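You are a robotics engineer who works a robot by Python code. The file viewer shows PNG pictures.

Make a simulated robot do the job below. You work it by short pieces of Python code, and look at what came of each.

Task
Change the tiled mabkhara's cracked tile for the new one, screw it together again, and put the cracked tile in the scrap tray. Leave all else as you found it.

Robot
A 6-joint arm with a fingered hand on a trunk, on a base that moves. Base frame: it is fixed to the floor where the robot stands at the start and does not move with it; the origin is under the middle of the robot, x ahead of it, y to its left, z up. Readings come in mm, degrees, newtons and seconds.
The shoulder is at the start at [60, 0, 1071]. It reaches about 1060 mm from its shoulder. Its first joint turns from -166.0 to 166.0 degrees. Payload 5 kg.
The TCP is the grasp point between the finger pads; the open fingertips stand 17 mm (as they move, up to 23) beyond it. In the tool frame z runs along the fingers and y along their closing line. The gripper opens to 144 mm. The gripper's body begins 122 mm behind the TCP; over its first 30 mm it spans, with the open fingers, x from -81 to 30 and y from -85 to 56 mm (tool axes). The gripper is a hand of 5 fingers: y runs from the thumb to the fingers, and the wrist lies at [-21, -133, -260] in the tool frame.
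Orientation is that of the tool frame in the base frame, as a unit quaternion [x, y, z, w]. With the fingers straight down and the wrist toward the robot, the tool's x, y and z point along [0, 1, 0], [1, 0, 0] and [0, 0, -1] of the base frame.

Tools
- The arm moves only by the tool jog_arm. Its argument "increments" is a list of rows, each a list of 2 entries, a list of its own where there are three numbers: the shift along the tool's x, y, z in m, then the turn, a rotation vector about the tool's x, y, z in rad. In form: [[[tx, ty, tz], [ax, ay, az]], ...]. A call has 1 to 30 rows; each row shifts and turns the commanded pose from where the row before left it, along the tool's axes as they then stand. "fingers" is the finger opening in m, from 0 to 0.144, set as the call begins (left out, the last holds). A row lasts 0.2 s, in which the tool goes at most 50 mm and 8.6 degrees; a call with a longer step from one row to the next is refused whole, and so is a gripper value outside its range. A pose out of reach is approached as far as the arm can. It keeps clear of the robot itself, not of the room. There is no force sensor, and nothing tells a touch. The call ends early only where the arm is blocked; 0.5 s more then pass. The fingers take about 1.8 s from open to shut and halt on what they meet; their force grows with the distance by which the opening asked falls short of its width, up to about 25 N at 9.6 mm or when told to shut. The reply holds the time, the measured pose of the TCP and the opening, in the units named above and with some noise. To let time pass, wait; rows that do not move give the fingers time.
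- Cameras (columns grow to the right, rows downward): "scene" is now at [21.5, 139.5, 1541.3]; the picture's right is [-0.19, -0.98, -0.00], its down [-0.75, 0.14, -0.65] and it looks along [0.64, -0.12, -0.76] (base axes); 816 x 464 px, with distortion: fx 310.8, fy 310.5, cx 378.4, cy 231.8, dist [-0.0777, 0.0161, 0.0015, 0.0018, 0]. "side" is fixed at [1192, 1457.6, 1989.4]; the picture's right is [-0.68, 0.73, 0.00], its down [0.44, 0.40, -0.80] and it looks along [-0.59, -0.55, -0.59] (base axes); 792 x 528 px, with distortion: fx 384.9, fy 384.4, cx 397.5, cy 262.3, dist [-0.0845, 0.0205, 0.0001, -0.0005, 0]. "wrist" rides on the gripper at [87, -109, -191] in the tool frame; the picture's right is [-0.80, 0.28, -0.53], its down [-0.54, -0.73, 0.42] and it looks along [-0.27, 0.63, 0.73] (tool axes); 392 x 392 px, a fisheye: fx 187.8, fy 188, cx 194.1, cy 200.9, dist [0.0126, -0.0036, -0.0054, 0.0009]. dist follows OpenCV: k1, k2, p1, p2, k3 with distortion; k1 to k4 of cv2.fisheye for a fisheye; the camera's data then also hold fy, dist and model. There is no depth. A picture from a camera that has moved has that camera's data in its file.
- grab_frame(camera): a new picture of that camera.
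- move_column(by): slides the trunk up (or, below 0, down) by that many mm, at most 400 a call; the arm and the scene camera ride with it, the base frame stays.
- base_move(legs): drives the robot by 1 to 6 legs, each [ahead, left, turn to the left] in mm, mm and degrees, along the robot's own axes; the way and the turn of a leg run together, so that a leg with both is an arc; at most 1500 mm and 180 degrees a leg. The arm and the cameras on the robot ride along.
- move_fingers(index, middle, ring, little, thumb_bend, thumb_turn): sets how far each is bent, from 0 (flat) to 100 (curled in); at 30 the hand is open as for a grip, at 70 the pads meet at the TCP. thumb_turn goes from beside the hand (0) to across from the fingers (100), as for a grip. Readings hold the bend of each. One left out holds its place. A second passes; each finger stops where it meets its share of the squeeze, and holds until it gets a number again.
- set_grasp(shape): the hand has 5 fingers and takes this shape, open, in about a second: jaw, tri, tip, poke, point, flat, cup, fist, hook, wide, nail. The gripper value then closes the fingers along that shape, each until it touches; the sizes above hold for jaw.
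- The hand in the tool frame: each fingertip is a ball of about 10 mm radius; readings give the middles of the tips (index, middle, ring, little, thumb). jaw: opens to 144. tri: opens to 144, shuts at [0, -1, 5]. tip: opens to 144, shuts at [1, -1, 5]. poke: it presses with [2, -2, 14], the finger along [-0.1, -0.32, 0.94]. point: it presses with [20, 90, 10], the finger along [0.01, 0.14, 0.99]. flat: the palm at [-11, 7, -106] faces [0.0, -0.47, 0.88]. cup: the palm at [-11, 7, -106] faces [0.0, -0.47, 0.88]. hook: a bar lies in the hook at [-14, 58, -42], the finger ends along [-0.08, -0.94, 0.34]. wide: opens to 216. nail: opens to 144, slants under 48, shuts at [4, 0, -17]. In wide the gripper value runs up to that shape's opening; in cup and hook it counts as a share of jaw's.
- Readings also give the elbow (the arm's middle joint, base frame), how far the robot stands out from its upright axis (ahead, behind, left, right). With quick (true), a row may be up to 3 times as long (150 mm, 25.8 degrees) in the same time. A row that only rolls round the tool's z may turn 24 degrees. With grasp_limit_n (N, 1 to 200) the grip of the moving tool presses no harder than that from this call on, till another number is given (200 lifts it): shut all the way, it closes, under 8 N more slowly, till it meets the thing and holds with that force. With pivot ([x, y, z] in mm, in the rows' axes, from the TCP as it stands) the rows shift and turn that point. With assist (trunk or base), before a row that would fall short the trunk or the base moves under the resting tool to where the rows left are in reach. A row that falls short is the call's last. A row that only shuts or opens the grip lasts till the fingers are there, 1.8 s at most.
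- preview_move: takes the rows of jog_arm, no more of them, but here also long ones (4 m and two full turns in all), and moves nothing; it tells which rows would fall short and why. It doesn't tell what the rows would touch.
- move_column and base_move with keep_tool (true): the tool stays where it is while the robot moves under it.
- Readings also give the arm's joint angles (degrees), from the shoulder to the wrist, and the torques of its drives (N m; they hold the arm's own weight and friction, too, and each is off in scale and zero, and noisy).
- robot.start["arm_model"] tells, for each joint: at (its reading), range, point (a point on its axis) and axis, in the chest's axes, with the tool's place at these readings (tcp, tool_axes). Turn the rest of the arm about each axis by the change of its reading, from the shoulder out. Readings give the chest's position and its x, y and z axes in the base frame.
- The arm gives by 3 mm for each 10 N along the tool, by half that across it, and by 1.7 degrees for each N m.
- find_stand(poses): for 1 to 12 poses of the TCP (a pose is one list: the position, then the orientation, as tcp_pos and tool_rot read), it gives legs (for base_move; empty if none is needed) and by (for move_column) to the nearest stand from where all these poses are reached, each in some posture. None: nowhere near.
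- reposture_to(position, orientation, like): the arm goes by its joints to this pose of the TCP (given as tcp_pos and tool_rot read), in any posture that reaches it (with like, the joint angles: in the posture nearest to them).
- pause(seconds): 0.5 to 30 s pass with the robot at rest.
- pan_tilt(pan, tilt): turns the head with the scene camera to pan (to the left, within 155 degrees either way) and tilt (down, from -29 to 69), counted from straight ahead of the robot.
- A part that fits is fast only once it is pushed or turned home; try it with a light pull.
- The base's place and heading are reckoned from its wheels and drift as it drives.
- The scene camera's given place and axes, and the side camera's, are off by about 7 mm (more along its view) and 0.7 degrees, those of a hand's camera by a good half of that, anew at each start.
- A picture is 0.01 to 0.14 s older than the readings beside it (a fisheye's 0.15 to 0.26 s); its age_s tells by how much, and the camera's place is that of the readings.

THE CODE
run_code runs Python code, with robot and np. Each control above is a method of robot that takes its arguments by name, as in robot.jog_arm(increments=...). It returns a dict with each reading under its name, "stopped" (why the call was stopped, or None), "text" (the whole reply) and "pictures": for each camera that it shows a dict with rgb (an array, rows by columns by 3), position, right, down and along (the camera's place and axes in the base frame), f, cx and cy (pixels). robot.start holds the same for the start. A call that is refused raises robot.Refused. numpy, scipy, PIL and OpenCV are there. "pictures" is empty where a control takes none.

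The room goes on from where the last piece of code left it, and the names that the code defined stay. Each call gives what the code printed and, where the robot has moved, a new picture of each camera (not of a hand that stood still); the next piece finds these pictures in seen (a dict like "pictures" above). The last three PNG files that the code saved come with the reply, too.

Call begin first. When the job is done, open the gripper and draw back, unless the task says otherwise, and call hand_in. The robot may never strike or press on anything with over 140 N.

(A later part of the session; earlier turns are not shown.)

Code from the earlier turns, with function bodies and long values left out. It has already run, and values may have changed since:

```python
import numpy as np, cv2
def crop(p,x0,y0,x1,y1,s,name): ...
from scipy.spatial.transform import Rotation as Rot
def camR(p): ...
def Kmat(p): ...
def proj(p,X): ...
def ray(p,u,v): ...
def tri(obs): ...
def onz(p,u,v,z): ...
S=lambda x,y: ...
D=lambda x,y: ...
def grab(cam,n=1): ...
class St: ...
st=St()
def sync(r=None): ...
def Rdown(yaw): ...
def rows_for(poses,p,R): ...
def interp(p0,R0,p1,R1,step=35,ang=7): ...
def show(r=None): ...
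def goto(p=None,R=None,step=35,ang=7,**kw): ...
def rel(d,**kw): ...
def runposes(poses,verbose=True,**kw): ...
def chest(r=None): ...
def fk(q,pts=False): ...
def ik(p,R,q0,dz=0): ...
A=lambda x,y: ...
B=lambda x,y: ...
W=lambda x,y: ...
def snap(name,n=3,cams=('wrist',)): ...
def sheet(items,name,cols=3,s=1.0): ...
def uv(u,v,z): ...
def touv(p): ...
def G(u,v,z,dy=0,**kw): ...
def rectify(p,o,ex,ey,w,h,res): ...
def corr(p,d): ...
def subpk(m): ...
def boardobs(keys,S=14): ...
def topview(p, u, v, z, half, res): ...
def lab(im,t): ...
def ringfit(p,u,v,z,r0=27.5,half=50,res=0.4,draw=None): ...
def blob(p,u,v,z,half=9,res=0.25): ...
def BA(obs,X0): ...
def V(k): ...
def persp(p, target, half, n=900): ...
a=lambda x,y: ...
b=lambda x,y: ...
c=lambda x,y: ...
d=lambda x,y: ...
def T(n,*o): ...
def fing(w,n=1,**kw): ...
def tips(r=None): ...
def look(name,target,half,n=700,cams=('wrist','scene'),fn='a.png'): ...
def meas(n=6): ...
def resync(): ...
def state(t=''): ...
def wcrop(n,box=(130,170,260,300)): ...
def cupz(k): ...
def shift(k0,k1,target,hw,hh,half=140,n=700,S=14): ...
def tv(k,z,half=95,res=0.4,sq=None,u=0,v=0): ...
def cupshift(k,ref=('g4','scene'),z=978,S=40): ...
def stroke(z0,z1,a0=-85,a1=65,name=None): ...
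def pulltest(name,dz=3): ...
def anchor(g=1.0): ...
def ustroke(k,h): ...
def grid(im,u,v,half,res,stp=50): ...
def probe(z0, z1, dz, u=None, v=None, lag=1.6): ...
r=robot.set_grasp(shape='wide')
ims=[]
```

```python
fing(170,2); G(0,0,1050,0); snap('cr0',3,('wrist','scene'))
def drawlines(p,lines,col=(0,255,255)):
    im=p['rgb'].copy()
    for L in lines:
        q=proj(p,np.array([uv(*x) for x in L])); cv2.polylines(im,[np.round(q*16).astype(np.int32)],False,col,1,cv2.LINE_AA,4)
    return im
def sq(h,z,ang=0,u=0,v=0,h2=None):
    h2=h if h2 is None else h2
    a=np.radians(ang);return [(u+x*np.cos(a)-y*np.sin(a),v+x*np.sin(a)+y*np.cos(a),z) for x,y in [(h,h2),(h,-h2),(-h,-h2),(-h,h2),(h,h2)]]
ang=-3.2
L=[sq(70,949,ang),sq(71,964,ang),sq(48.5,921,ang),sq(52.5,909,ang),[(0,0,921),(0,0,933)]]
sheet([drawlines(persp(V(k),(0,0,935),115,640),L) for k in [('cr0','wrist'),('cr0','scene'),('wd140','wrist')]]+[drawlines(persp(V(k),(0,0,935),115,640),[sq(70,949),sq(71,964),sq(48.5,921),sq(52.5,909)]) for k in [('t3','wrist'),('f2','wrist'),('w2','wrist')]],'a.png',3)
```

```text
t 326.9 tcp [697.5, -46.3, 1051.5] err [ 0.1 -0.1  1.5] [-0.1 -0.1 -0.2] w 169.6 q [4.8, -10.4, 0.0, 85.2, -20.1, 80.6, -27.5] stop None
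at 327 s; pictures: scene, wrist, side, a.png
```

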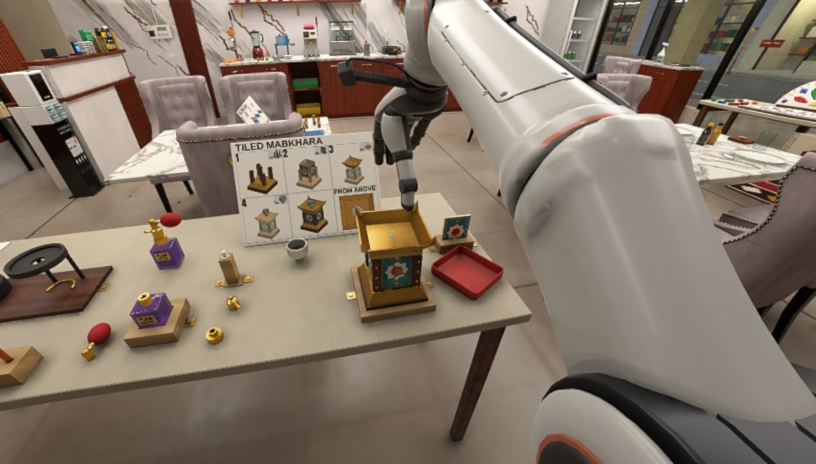

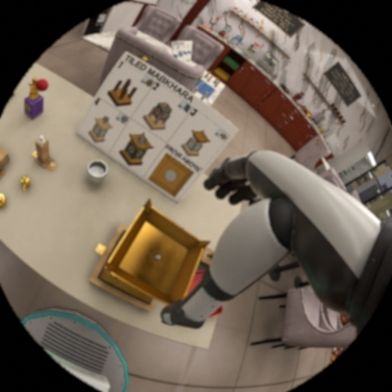

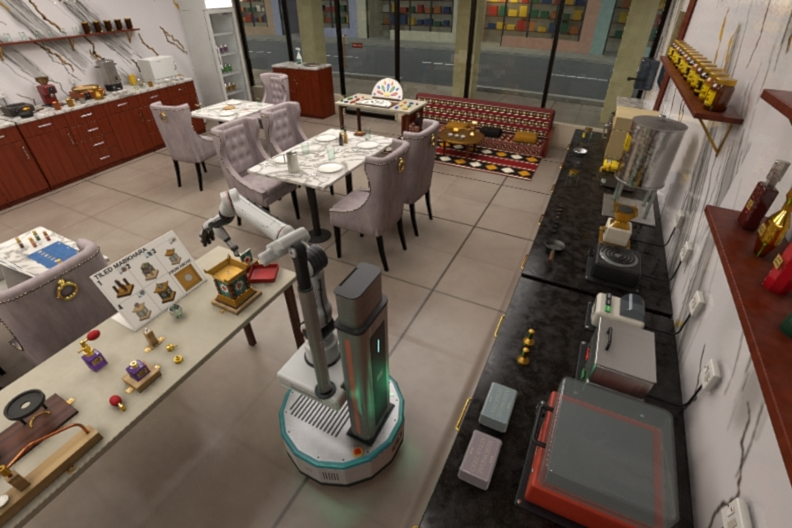

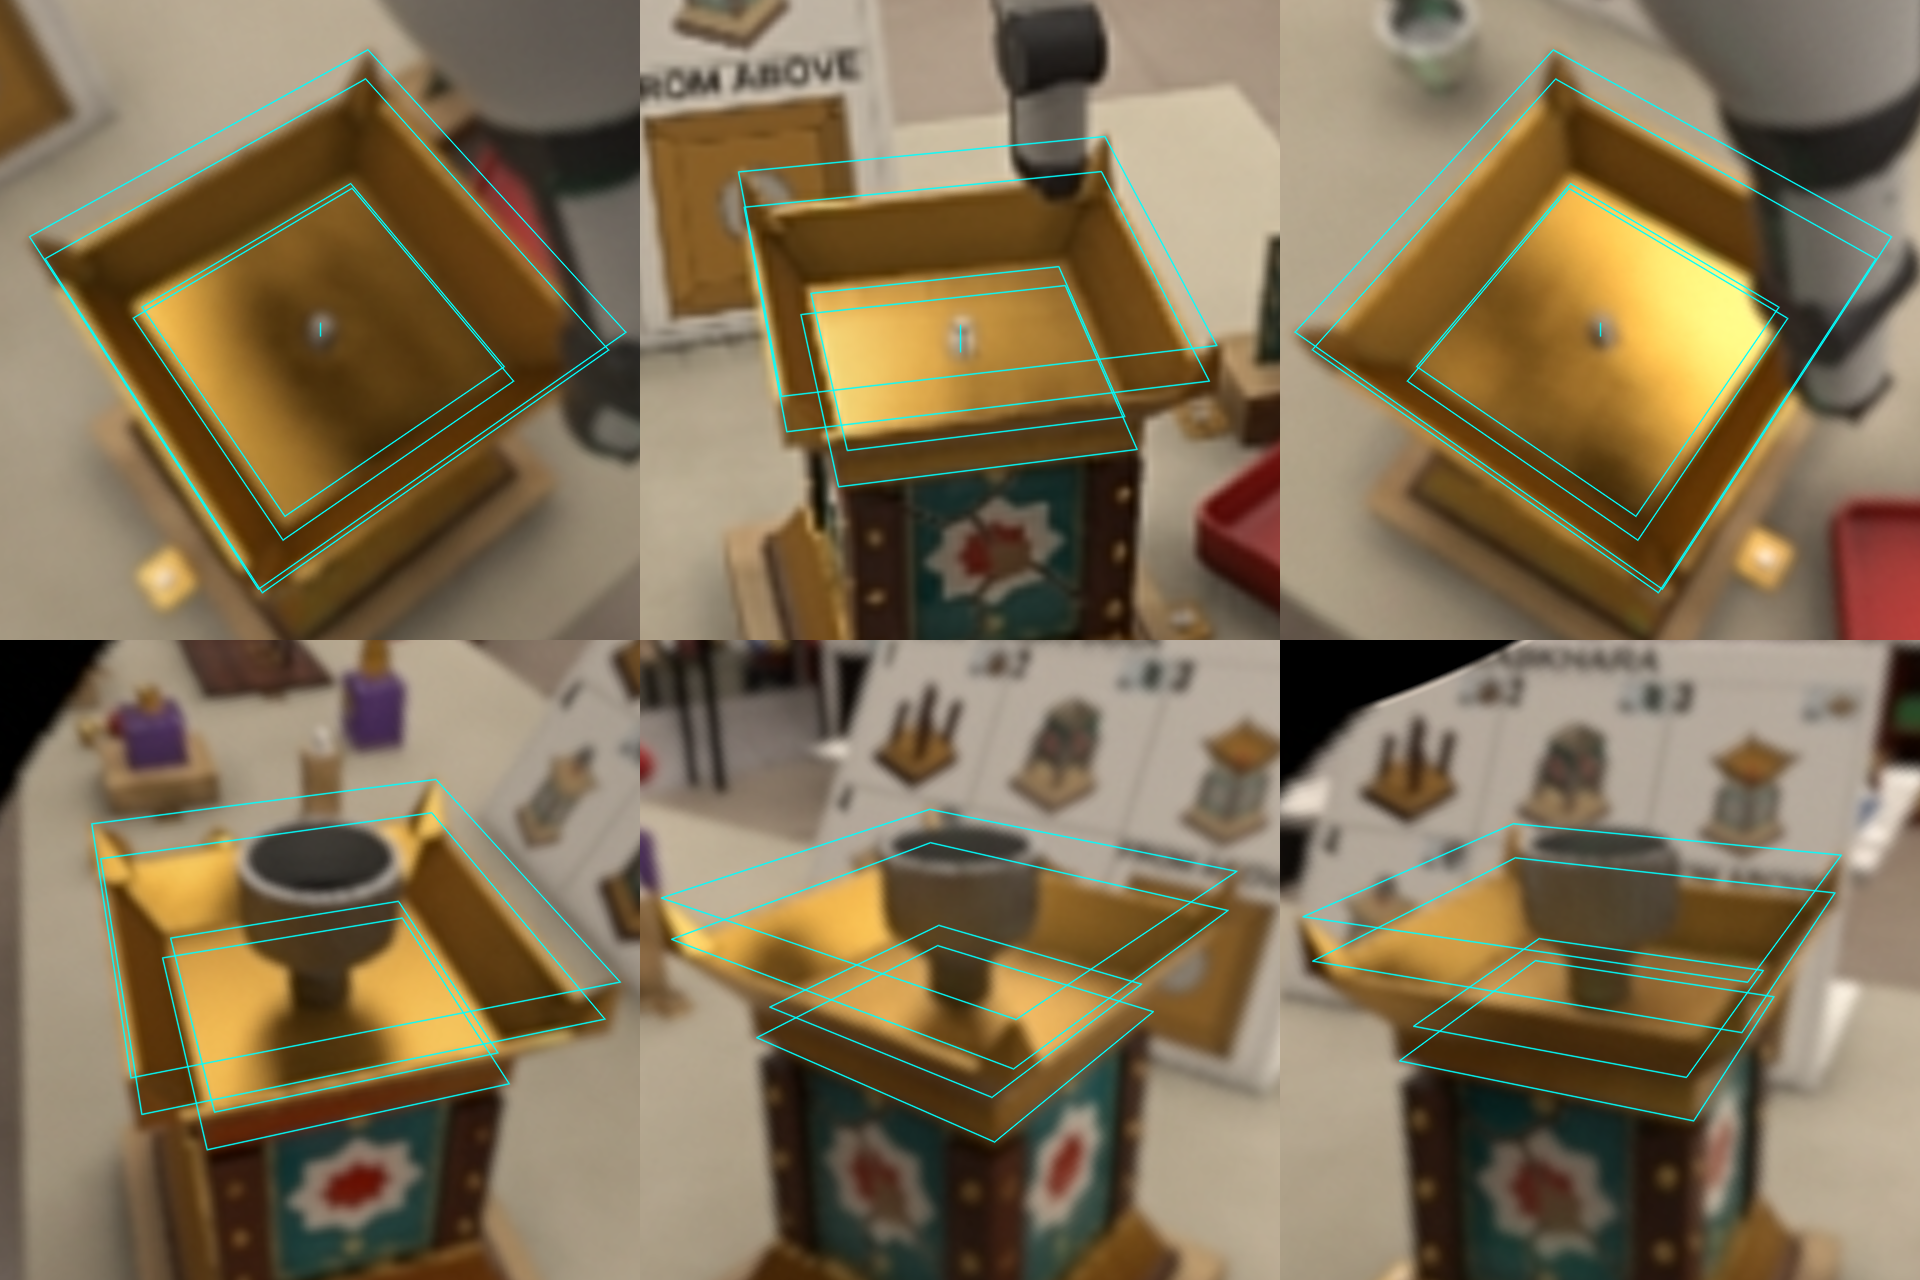

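```python
anchor(0.6)
G(0,6,990,-3.2,step=20); anchor(0.5); G(0,6,940,-3.2,step=10)
snap('cr1',3,('wrist','scene'))
fing(150,2,grasp_limit_n=15); tips(); fing(124,3); tips(); print(touv(st.r['tcp_pos']))
snap('cr2',3,('wrist','scene'))
sheet([persp(V((n,c)),(0,0,935),130,640)['rgb'] for n in ['cr1','cr2'] for c in ['wrist','scene']],'a.png',2)
```

```text
t 329.3 tcp [702.5, -44.5, 990.0] err [-0.7  0.2  0. ] [ 0.1 -0.1  0.3] w 169.6 q [2.8, -13.0, 0.0, 96.3, -19.7, 70.2, -18.9] stop None
t 331.0 tcp [702.1, -44.1, 940.5] err [-1.1  0.6  0.5] [ 0.1 -0.1  0.3] w 169.6 q [2.9, -14.4, 0.0, 104.6, -16.9, 61.9, -16.3] stop None
wide 143.0 [32.0, 34.0, 32.0, 39.0, 33.0, 97.0] [[9.3, 80.6, 3.5], [-15.9, 74.3, 4.8], [-38.7, 79.1, 0.4], [-59.6, 70.1, -21.4], [0.1, -83.4, 3.0]]
wide 140.3 [31.0, 34.0, 32.0, 39.0, 31.0, 97.0] [[9.3, 80.6, 3.5], [-15.7, 74.5, 6.9], [-38.7, 79.1, 0.4], [-59.6, 70.1, -21.4], [0.3, -81.9, 2.6]]
[ -2.1   4.2 943.7]
at 335 s; pictures: scene, wrist, side, a.png
```

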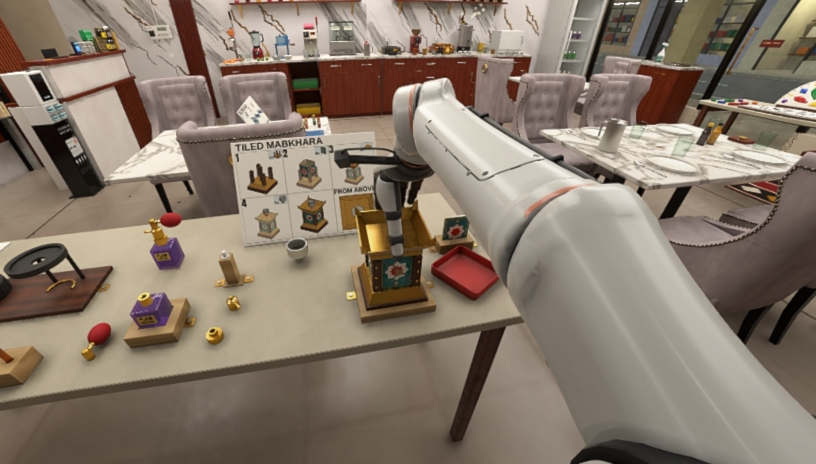

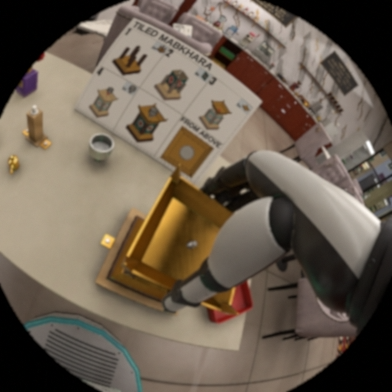

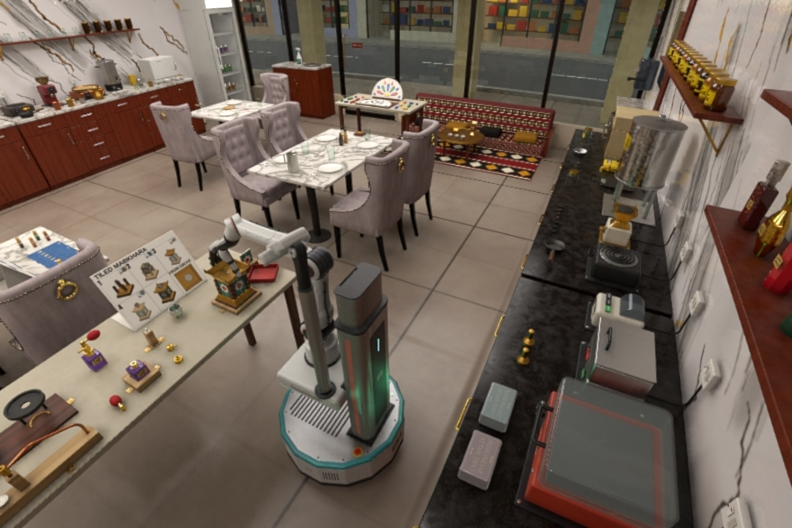

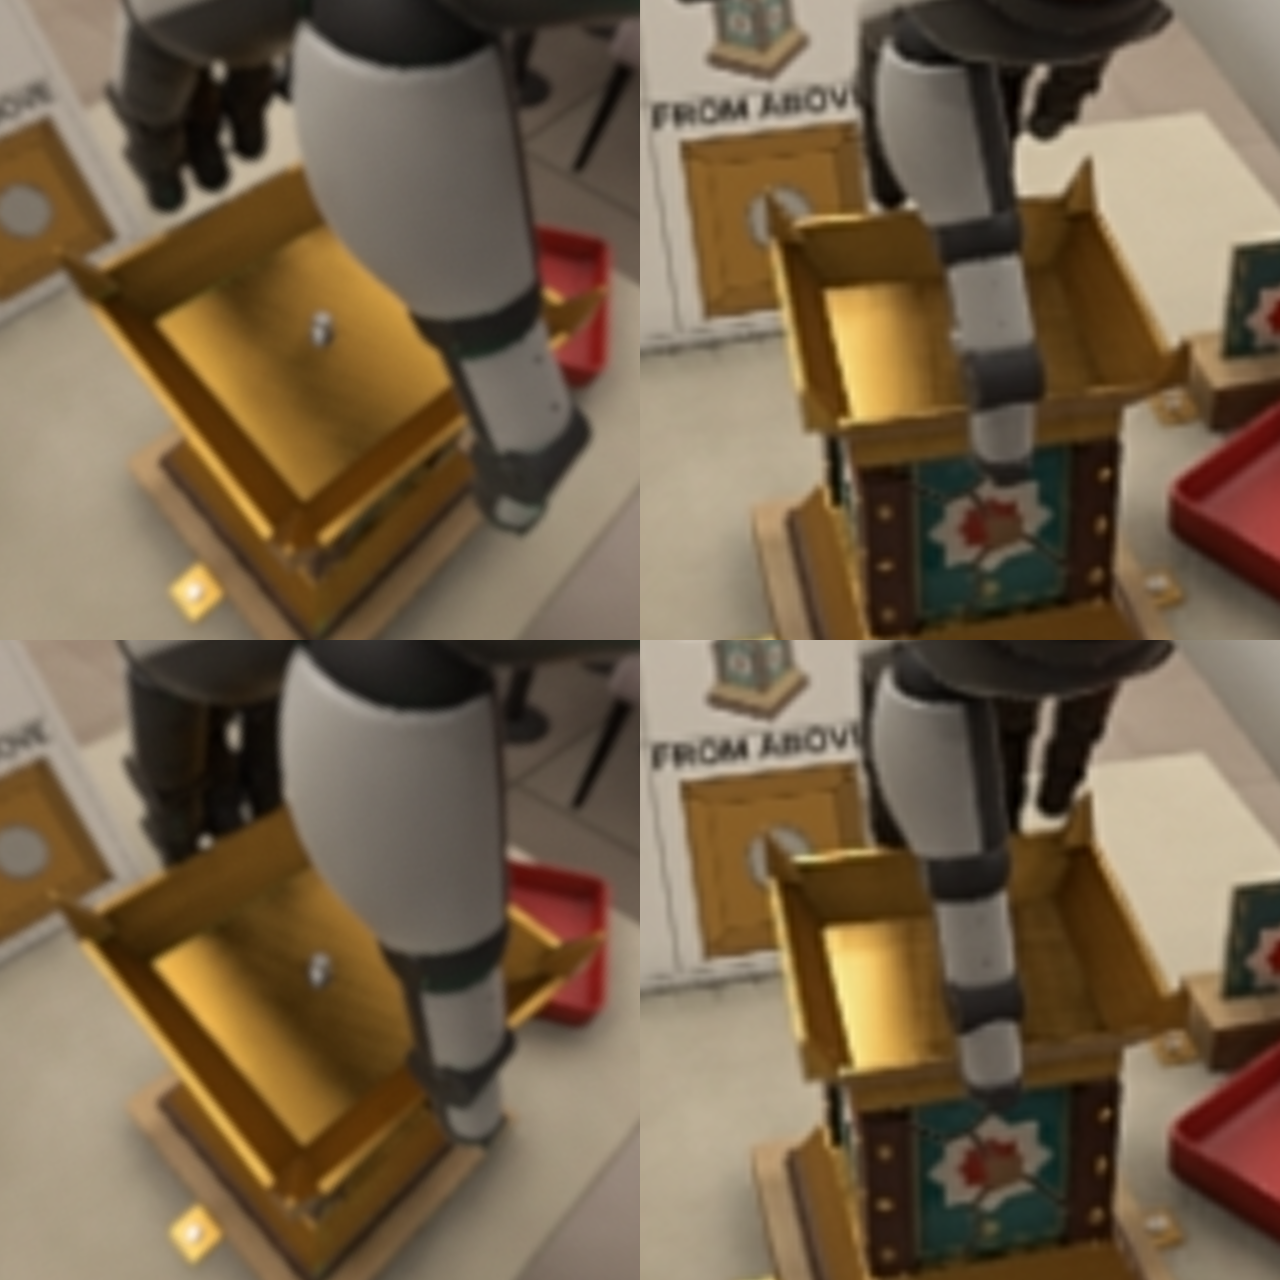

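```python
ims=[]
for i,dz in enumerate([6,6]):
    rel([0,0,dz],step=2,verbose=False); print(touv(st.r['tcp_pos'])); tips(); snap('cl%d'%i,3,('wrist','scene'))
sheet([persp(V((n,c)),(0,0,935),130,640)['rgb'] for n in ['cl0','cl1'] for c in ['wrist','scene']],'a.png',2)
```

```text
[ -1.4   5.4 946.3]
wide 134.3 [32.0, 35.0, 32.0, 39.0, 30.0, 98.0] [[9.1, 80.1, 3.9], [-15.7, 74.5, 6.9], [-38.9, 77.8, 0.7], [-59.6, 70.1, -21.4], [-0.1, -81.4, 4.2]]
[  1.8   4.2 955.3]
wide 127.6 [34.0, 37.0, 35.0, 38.0, 34.0, 98.0] [[8.9, 74.8, 6.2], [-15.4, 69.8, 6.6], [-38.9, 74.5, -0.4], [-60.2, 69.7, -20.2], [0.4, -67.6, 5.7]]
at 338 s; pictures: scene, wrist, side, a.png
```

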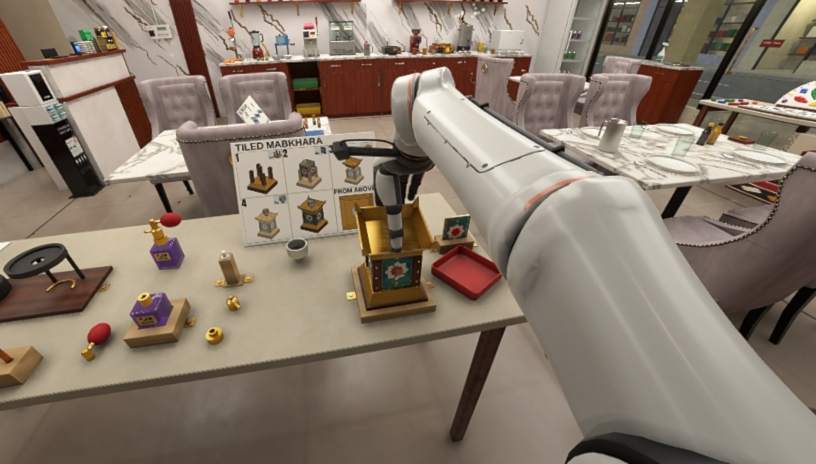

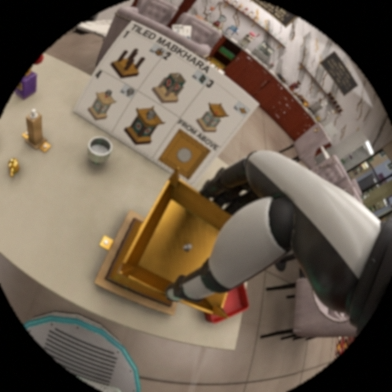

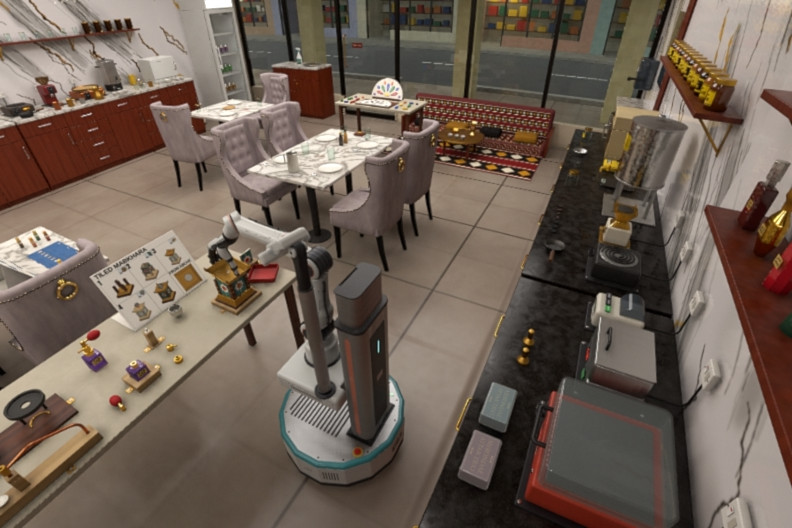

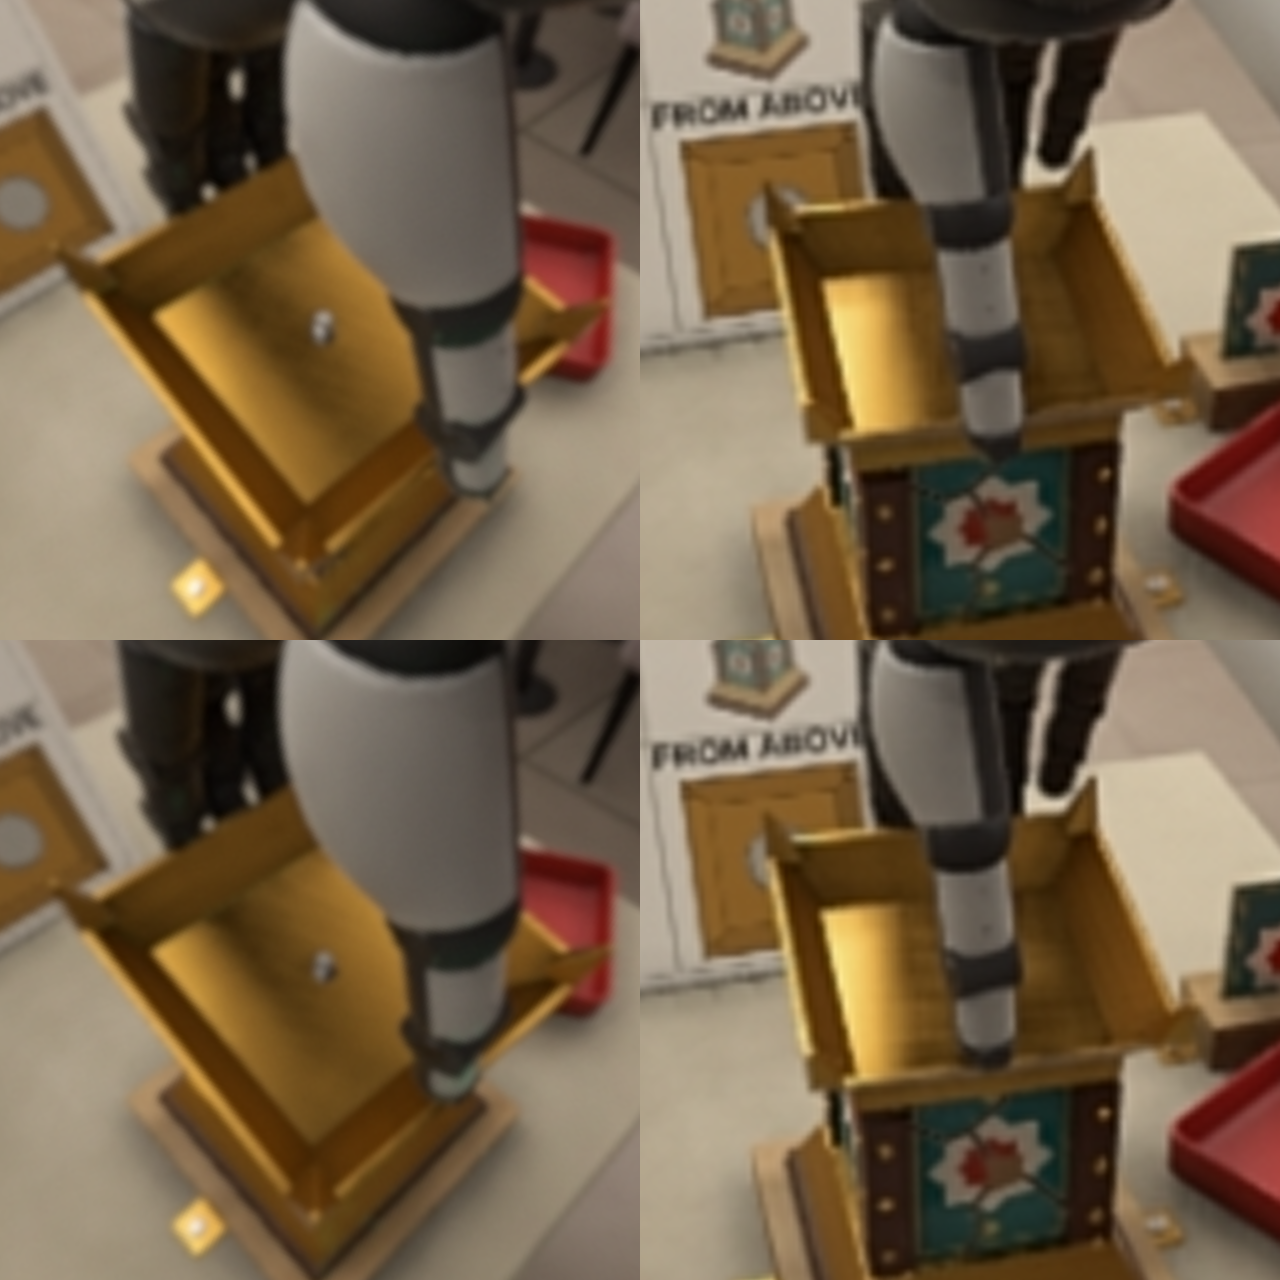

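```python
for w in [130,135,140]:
    fing(w,2); tips(); print(touv(st.r['tcp_pos']))
rel([0,0,-4],step=2,verbose=False)
for w in [146,152,160,170]:
    fing(w,2); tips(); print(touv(st.r['tcp_pos']))
anchor(); G(0,6,1000,-3,step=15); snap('cr3',3,('wrist','scene'))
sheet([drawlines(persp(V(k),(0,0,935),115,640),[sq(70.5,943,ang),sq(71,964,ang),sq(48.5,921,ang)]) for k in [('cr3','wrist'),('cr3','scene')]],'a.png',2)
```

```text
wide 131.7 [33.0, 36.0, 34.0, 40.0, 32.0, 98.0] [[8.2, 76.8, 5.1], [-15.7, 71.3, 6.1], [-39.1, 75.6, 0.4], [-59.8, 68.2, -21.1], [-0.8, -67.2, 7.0]]
[  1.6   4.5 955.5]
wide 133.0 [32.0, 34.0, 33.0, 37.0, 33.0, 98.0] [[8.5, 79.5, 4.9], [-16.0, 74.0, 6.5], [-39.4, 77.2, -0.2], [-61.3, 72.0, -22.5], [-0.4, -80.2, 4.3]]
[ -0.2   4.7 953.8]
wide 142.7 [31.0, 31.0, 31.0, 32.0, 32.0, 97.0] [[9.2, 77.4, 6.3], [-15.8, 79.1, 6.6], [-38.6, 79.7, -0.4], [-60.6, 78.9, -26.3], [-0.2, -82.0, 3.1]]
[  0.8   5.6 952.7]
wide 135.4 [30.0, 31.0, 31.0, 34.0, 34.0, 97.0] [[9.4, 81.0, 4.9], [-16.1, 80.6, 5.6], [-39.1, 80.8, 0.3], [-60.7, 76.1, -23.2], [0.2, -84.1, 2.4]]
[  0.6   5.5 948.8]
wide 151.1 [29.0, 29.0, 28.0, 28.0, 35.0, 97.0] [[8.8, 86.0, 2.4], [-16.3, 85.5, 2.4], [-40.0, 86.6, -1.4], [-61.7, 81.9, -27.9], [-0.5, -86.2, 0.7]]
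[  0.2   5.5 948.7]
wide 157.5 [28.0, 27.0, 26.0, 24.0, 37.0, 97.0] [[8.4, 89.5, -0.1], [-16.6, 90.4, 1.0], [-38.7, 90.5, -3.5], [-61.2, 87.5, -31.7], [-0.1, -90.8, -0.3]]
[  0.2   5.5 948.7]
wide 170.7 [26.0, 25.0, 24.0, 20.0, 0.0, 100.0] [[8.7, 95.4, -3.9], [-15.7, 94.1, -1.4], [-39.5, 96.5, -8.0], [-60.8, 91.5, -35.9], [0.1, -95.2, -5.1]]
[  0.2   5.5 948.7]
t 347.8 tcp [702.8, -43.0, 999.5] err [-0.4  1.7 -0.5] [-0.1  0.2  0. ] w 170.5 q [2.6, -13.2, 0.0, 95.2, -20.5, 71.7, -19.1] stop None
at 348 s; pictures: scene, wrist, side, a.png
```

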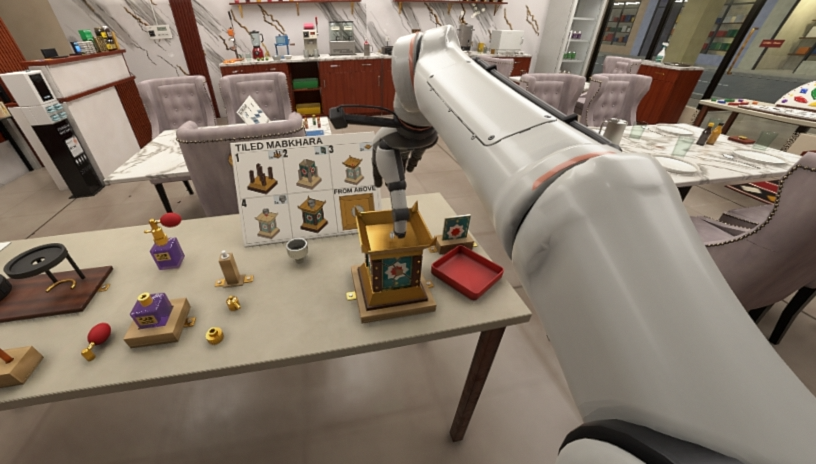

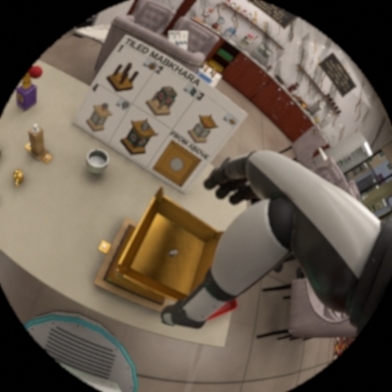

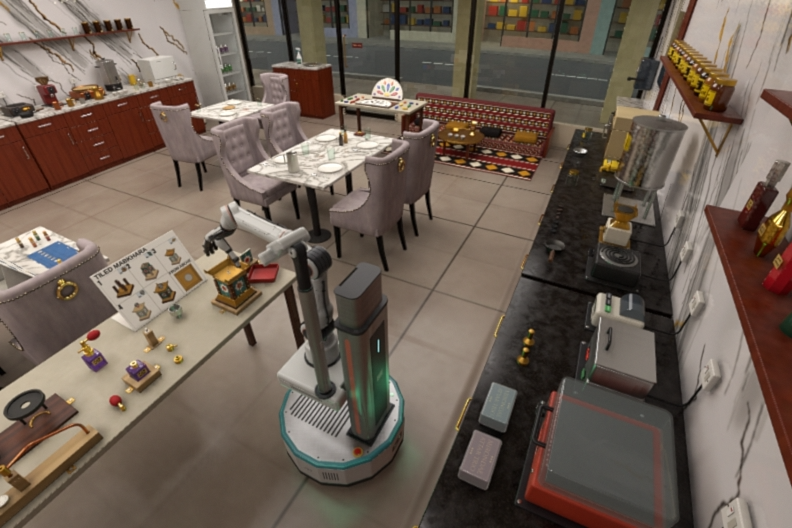

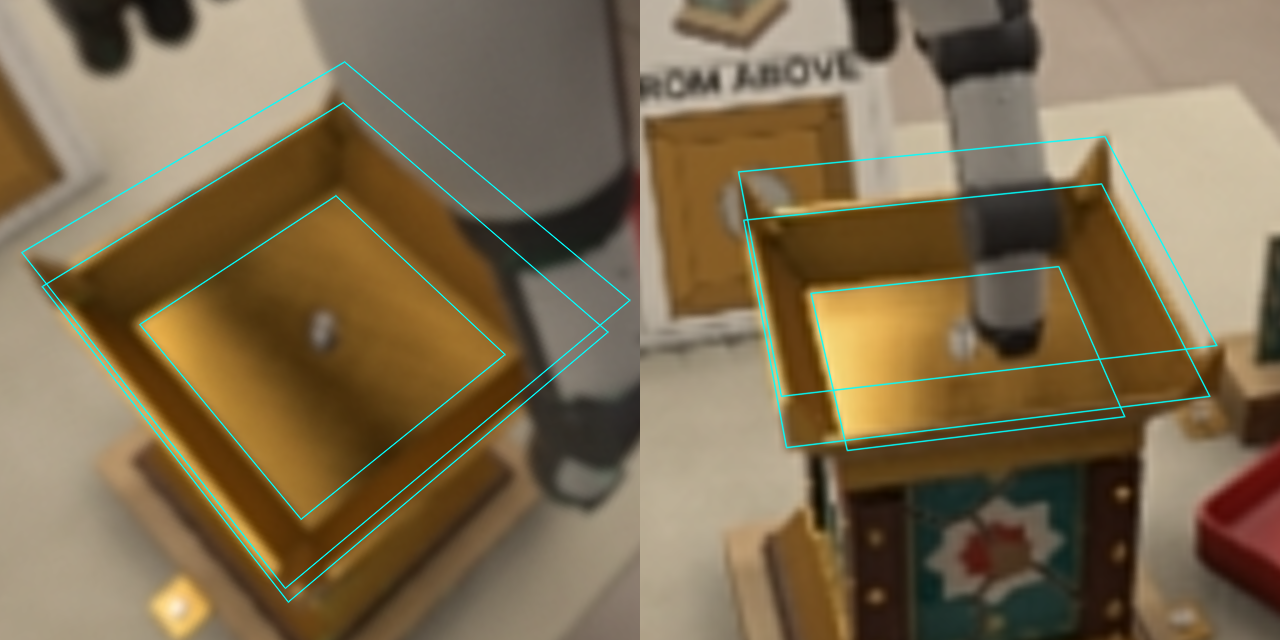

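```python
G(0,0,1040,0); G(0,0,1040,75)
ims=[]
def side(name):
    snap(name,2,('scene','wrist')); p=V((name,'scene'))
    # orthographic-like rectification on the tool's y-z plane
    Rm=Rot.from_quat(st.r['tool_rot']).as_matrix(); o=np.array(st.r['tcp_pos'])+Rm@[0,125,-110]
    im=rectify(p,o,-Rm[:,1],Rm[:,2],250,140,0.4)[0]
    for y in range(-100,101,20): cv2.line(im,(int((125-y)/.4),0),(int((125-y)/.4),349),(0,255,255) if y else (255,0,0),1)
    cv2.line(im,(0,275),(624,275),(255,0,0),1)
    ims.append(lab(im,name))
for w in [160,152,140]:
    fing(w,2); tips(); side('w%d'%w)
for f,t in [(24,31),(28,35),(26,39)]:
    st.r=robot.move_fingers(index=f,middle=f,ring=f,little=0,thumb_bend=t); tips(); side('f%d t%d'%(f,t))
sheet(ims,'a.png',3)
```

```text
t 349.1 tcp [698.6, -44.7, 1039.5] err [ 1.2  1.5 -0.5] [-0.   0.  -0.1] w 170.5 q [4.6, -10.9, 0.0, 87.4, -19.7, 78.7, -26.7] stop None
t 352.4 tcp [696.6, -45.2, 1040.0] err [-0.8  1.   0. ] [-0.  -0.2 -0. ] w 170.5 q [16.9, 12.7, 0.0, 61.0, -8.9, 130.7, -128.6] stop None
wide 159.6 [28.0, 27.0, 26.0, 24.0, 18.0, 97.0] [[9.2, 89.4, -0.3], [-16.1, 90.1, 1.3], [-39.4, 90.6, -5.4], [-61.2, 88.2, -31.4], [0.2, -91.6, -1.9]]
wide 150.2 [29.0, 28.0, 28.0, 27.0, 36.0, 97.0] [[6.9, 86.0, 3.2], [-16.0, 86.7, 3.0], [-39.4, 87.3, -1.6], [-61.1, 84.1, -29.2], [0.3, -86.1, 1.7]]
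wide 141.3 [31.0, 31.0, 31.0, 31.0, 32.0, 97.0] [[7.7, 78.8, 4.5], [-15.4, 80.5, 4.7], [-38.8, 81.0, -0.4], [-61.3, 79.3, -25.9], [0.0, -80.7, 2.4]]
fingers 160.4 [25.0, 24.0, 24.0, 26.0, 32.0, 97.0] [[9.6, 94.1, -0.7], [-15.8, 96.3, 3.6], [-40.3, 94.5, -4.4], [-67.3, 83.6, -27.6], [0.0, -80.7, 2.4]]
fingers 144.8 [28.0, 28.0, 28.0, 24.0, 34.0, 97.0] [[8.8, 85.4, 2.5], [-16.2, 86.3, 5.8], [-40.5, 87.2, -0.7], [-68.8, 84.7, -29.0], [2.0, -75.1, 4.7]]
fingers 139.8 [27.0, 26.0, 26.0, 17.0, 36.0, 97.0] [[9.3, 87.4, 2.2], [-15.4, 91.0, 5.1], [-39.9, 91.3, -1.6], [-70.4, 93.4, -36.3], [2.8, -67.7, 5.7]]
at 363 s; pictures: scene, wrist, side, a.png
```

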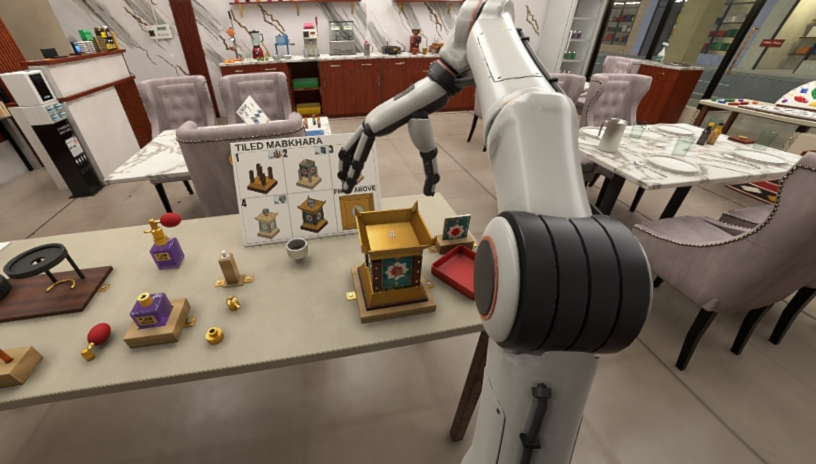

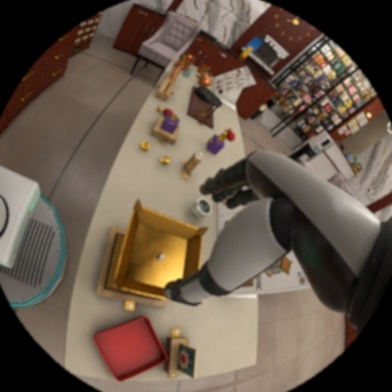

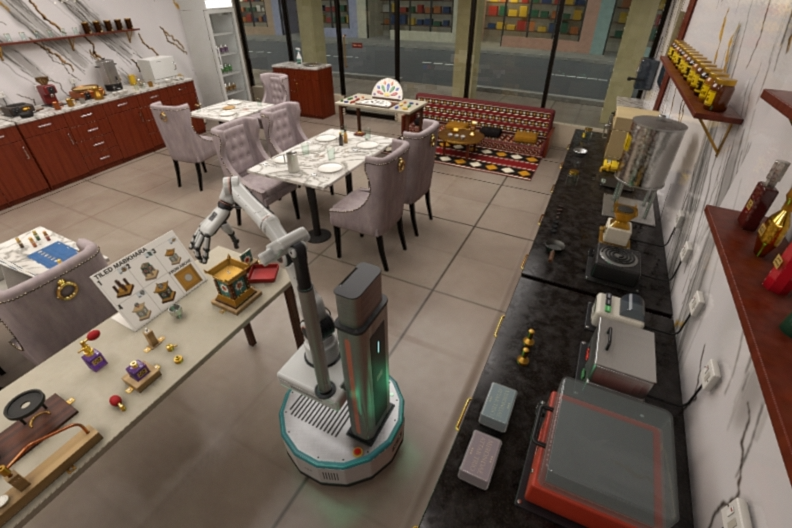

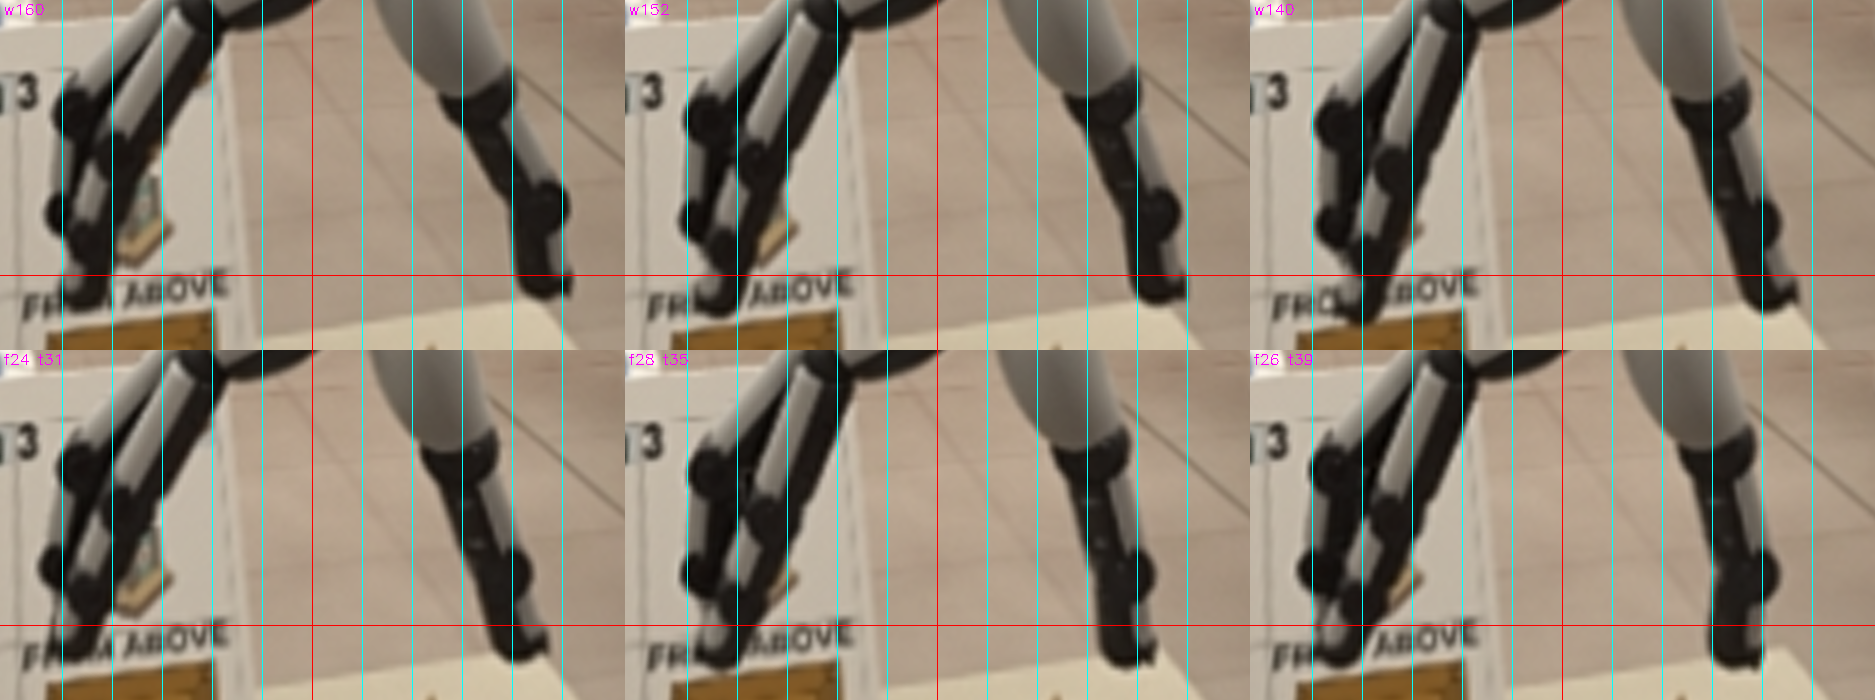

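```python
def mf(**kw):
    st.r=robot.move_fingers(**kw); tips(); return st.r
mf(index=21,middle=21,ring=21,little=0,thumb_bend=31); st.r=robot.pause(seconds=2); tips()
G(-11,4,1040,-2.7); tips(); anchor(0.6); G(-11,4,985,-2.7,step=20); anchor(0.5); G(-11,4,934,-2.7,step=8); tips()
snap('cr4',3,('wrist','scene'))
sheet([persp(V((n,c)),(0,0,935),130,640)['rgb'] for n in ['cr4'] for c in ['wrist','scene']],'a.png',2)
```

```text
fingers 155.5 [25.0, 21.0, 21.0, 0.0, 32.0, 98.0] [[10.1, 92.2, 0.4], [-15.6, 103.4, 2.2], [-41.3, 101.6, -6.0], [-76.3, 107.5, -51.9], [1.5, -77.5, 3.7]]
fingers 168.1 [20.0, 21.0, 21.0, 0.0, 32.0, 98.0] [[11.0, 101.1, -4.3], [-15.6, 103.4, 2.2], [-41.3, 101.6, -6.0], [-76.3, 107.5, -51.9], [-0.5, -81.5, 3.1]]
t 369.0 tcp [697.8, -32.7, 1039.3] err [-0.7  1.8 -0.7] [-0.1 -0.4 -0.3] w 168.1 q [3.4, -13.0, 0.0, 89.2, -21.9, 78.8, -22.5] stop None
fingers 168.1 [20.0, 21.0, 21.0, 0.0, 32.0, 98.0] [[11.0, 101.1, -4.3], [-15.6, 103.4, 2.2], [-41.3, 101.6, -6.0], [-76.3, 107.5, -51.9], [-0.5, -81.5, 3.1]]
t 370.5 tcp [699.3, -33.9, 984.0] err [ 0.8  0.6 -1. ] [ 0.1  0.4 -0.1] w 168.1 q [3.1, -15.0, 0.0, 98.9, -19.3, 69.6, -19.3] stop None
t 372.3 tcp [698.3, -35.3, 934.3] err [-0.2 -0.8  0.3] [ 0.1  0.4 -0.1] w 168.1 q [3.2, -16.1, 0.0, 106.9, -16.6, 61.2, -16.8] stop None
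fingers 168.1 [20.0, 21.0, 21.0, 0.0, 32.0, 98.0] [[11.0, 101.1, -4.3], [-15.6, 103.4, 2.2], [-41.3, 101.6, -6.0], [-76.3, 107.5, -51.9], [-0.5, -81.5, 3.1]]
at 373 s; pictures: scene, wrist, side, a.png
```

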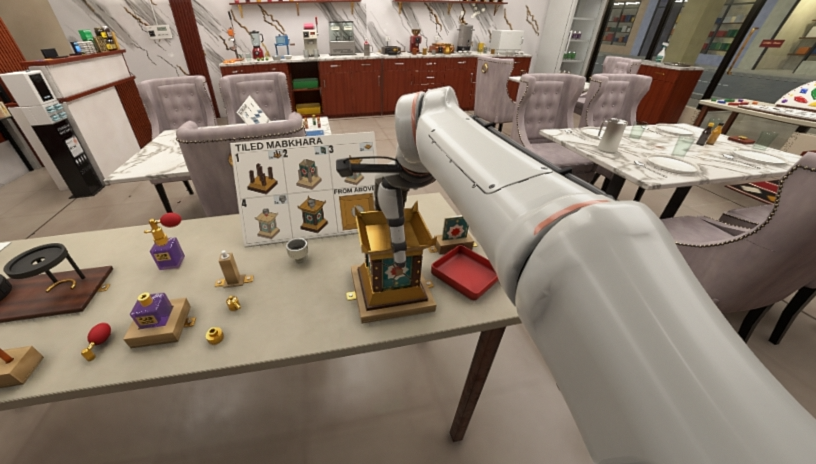

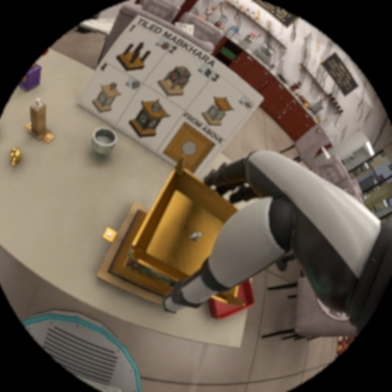

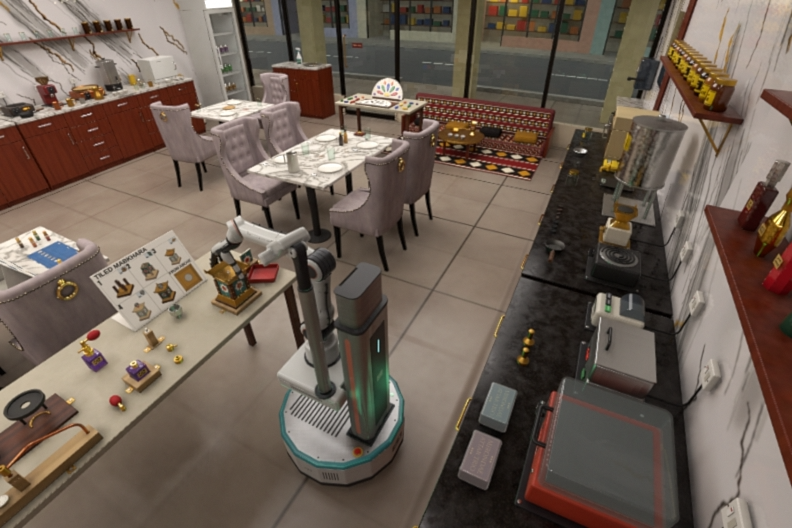

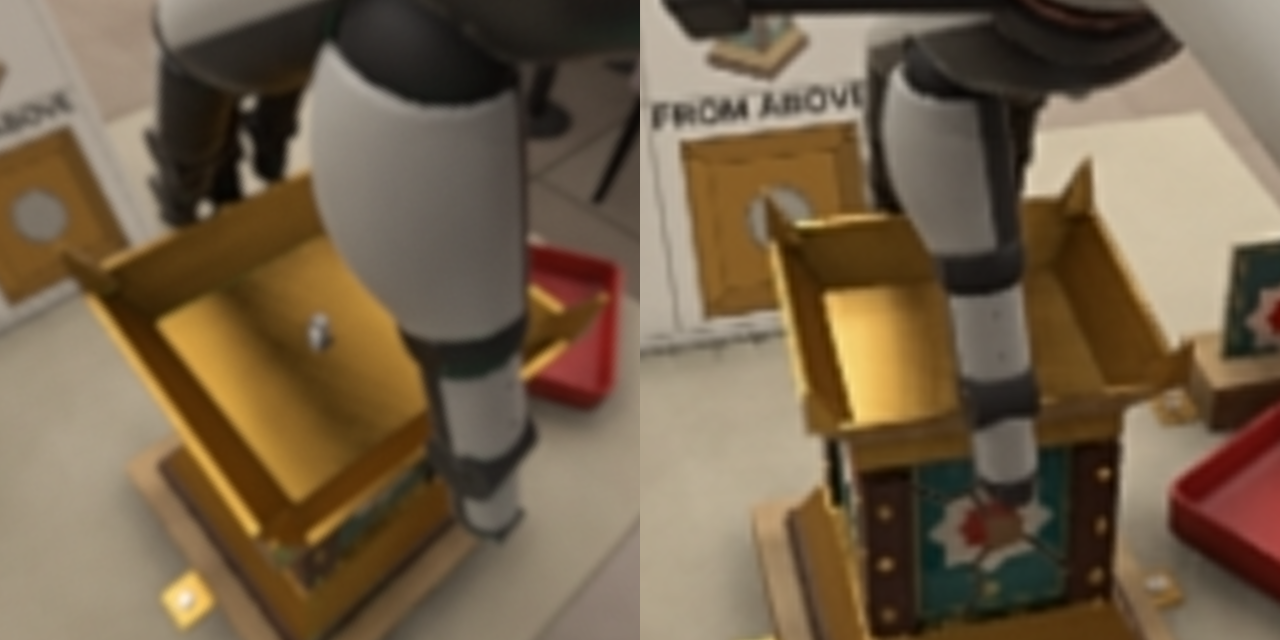

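```python
G(-11,4,932,-2.7)
mf(index=24,middle=25,ring=25,thumb_bend=36); st.r=robot.pause(seconds=1); tips()
mf(index=34,middle=34,ring=34,thumb_bend=46); st.r=robot.pause(seconds=2); tips(); print(touv(st.r['tcp_pos']))
snap('cr5',3,('wrist','scene'))
rel([0,0,6],step=2,verbose=False); tips(); print(touv(st.r['tcp_pos']))
snap('cr6',3,('wrist','scene'))
sheet([persp(V((n,c)),(0,0,935),130,640)['rgb'] for n in ['cr5','cr6'] for c in ['wrist','scene']],'a.png',2)
```

```text
t 373.5 tcp [697.6, -34.7, 933.2] err [-0.9 -0.2  1.2] [ 0.1  0.4 -0.1] w 168.1 q [3.1, -16.1, 0.0, 107.1, -16.6, 61.0, -16.6] stop None
fingers 167.6 [23.0, 25.0, 25.0, 0.0, 20.0, 98.0] [[11.2, 95.1, -1.5], [-15.4, 94.4, 4.0], [-39.8, 93.2, -2.8], [-76.3, 107.5, -51.9], [0.3, -86.6, 0.8]]
fingers 167.8 [23.0, 25.0, 25.0, 0.0, 19.0, 100.0] [[12.0, 96.1, -2.3], [-15.4, 94.4, 4.0], [-39.8, 93.2, -2.8], [-76.3, 107.5, -51.9], [-0.3, -86.2, 1.0]]
fingers 158.1 [25.0, 33.0, 30.0, 0.0, 35.0, 97.0] [[9.5, 90.6, 0.9], [-15.7, 76.6, 5.2], [-39.1, 82.5, -0.2], [-76.3, 107.5, -51.9], [1.0, -82.3, 2.0]]
fingers 160.4 [26.0, 34.0, 31.0, 0.0, 38.0, 97.0] [[10.5, 89.5, 0.5], [-15.5, 74.8, 6.3], [-39.1, 80.7, 0.1], [-76.3, 107.5, -51.9], [0.8, -84.6, 1.6]]
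[ -8.    3.  935.3]
fingers 160.6 [26.0, 34.0, 31.0, 0.0, 38.0, 97.0] [[8.9, 89.4, 1.6], [-16.0, 75.2, 5.6], [-38.7, 80.7, -0.3], [-76.3, 107.5, -51.9], [0.8, -84.6, 1.6]]
[ -9.6   3.9 939. ]
at 381 s; pictures: scene, wrist, side, a.png
```

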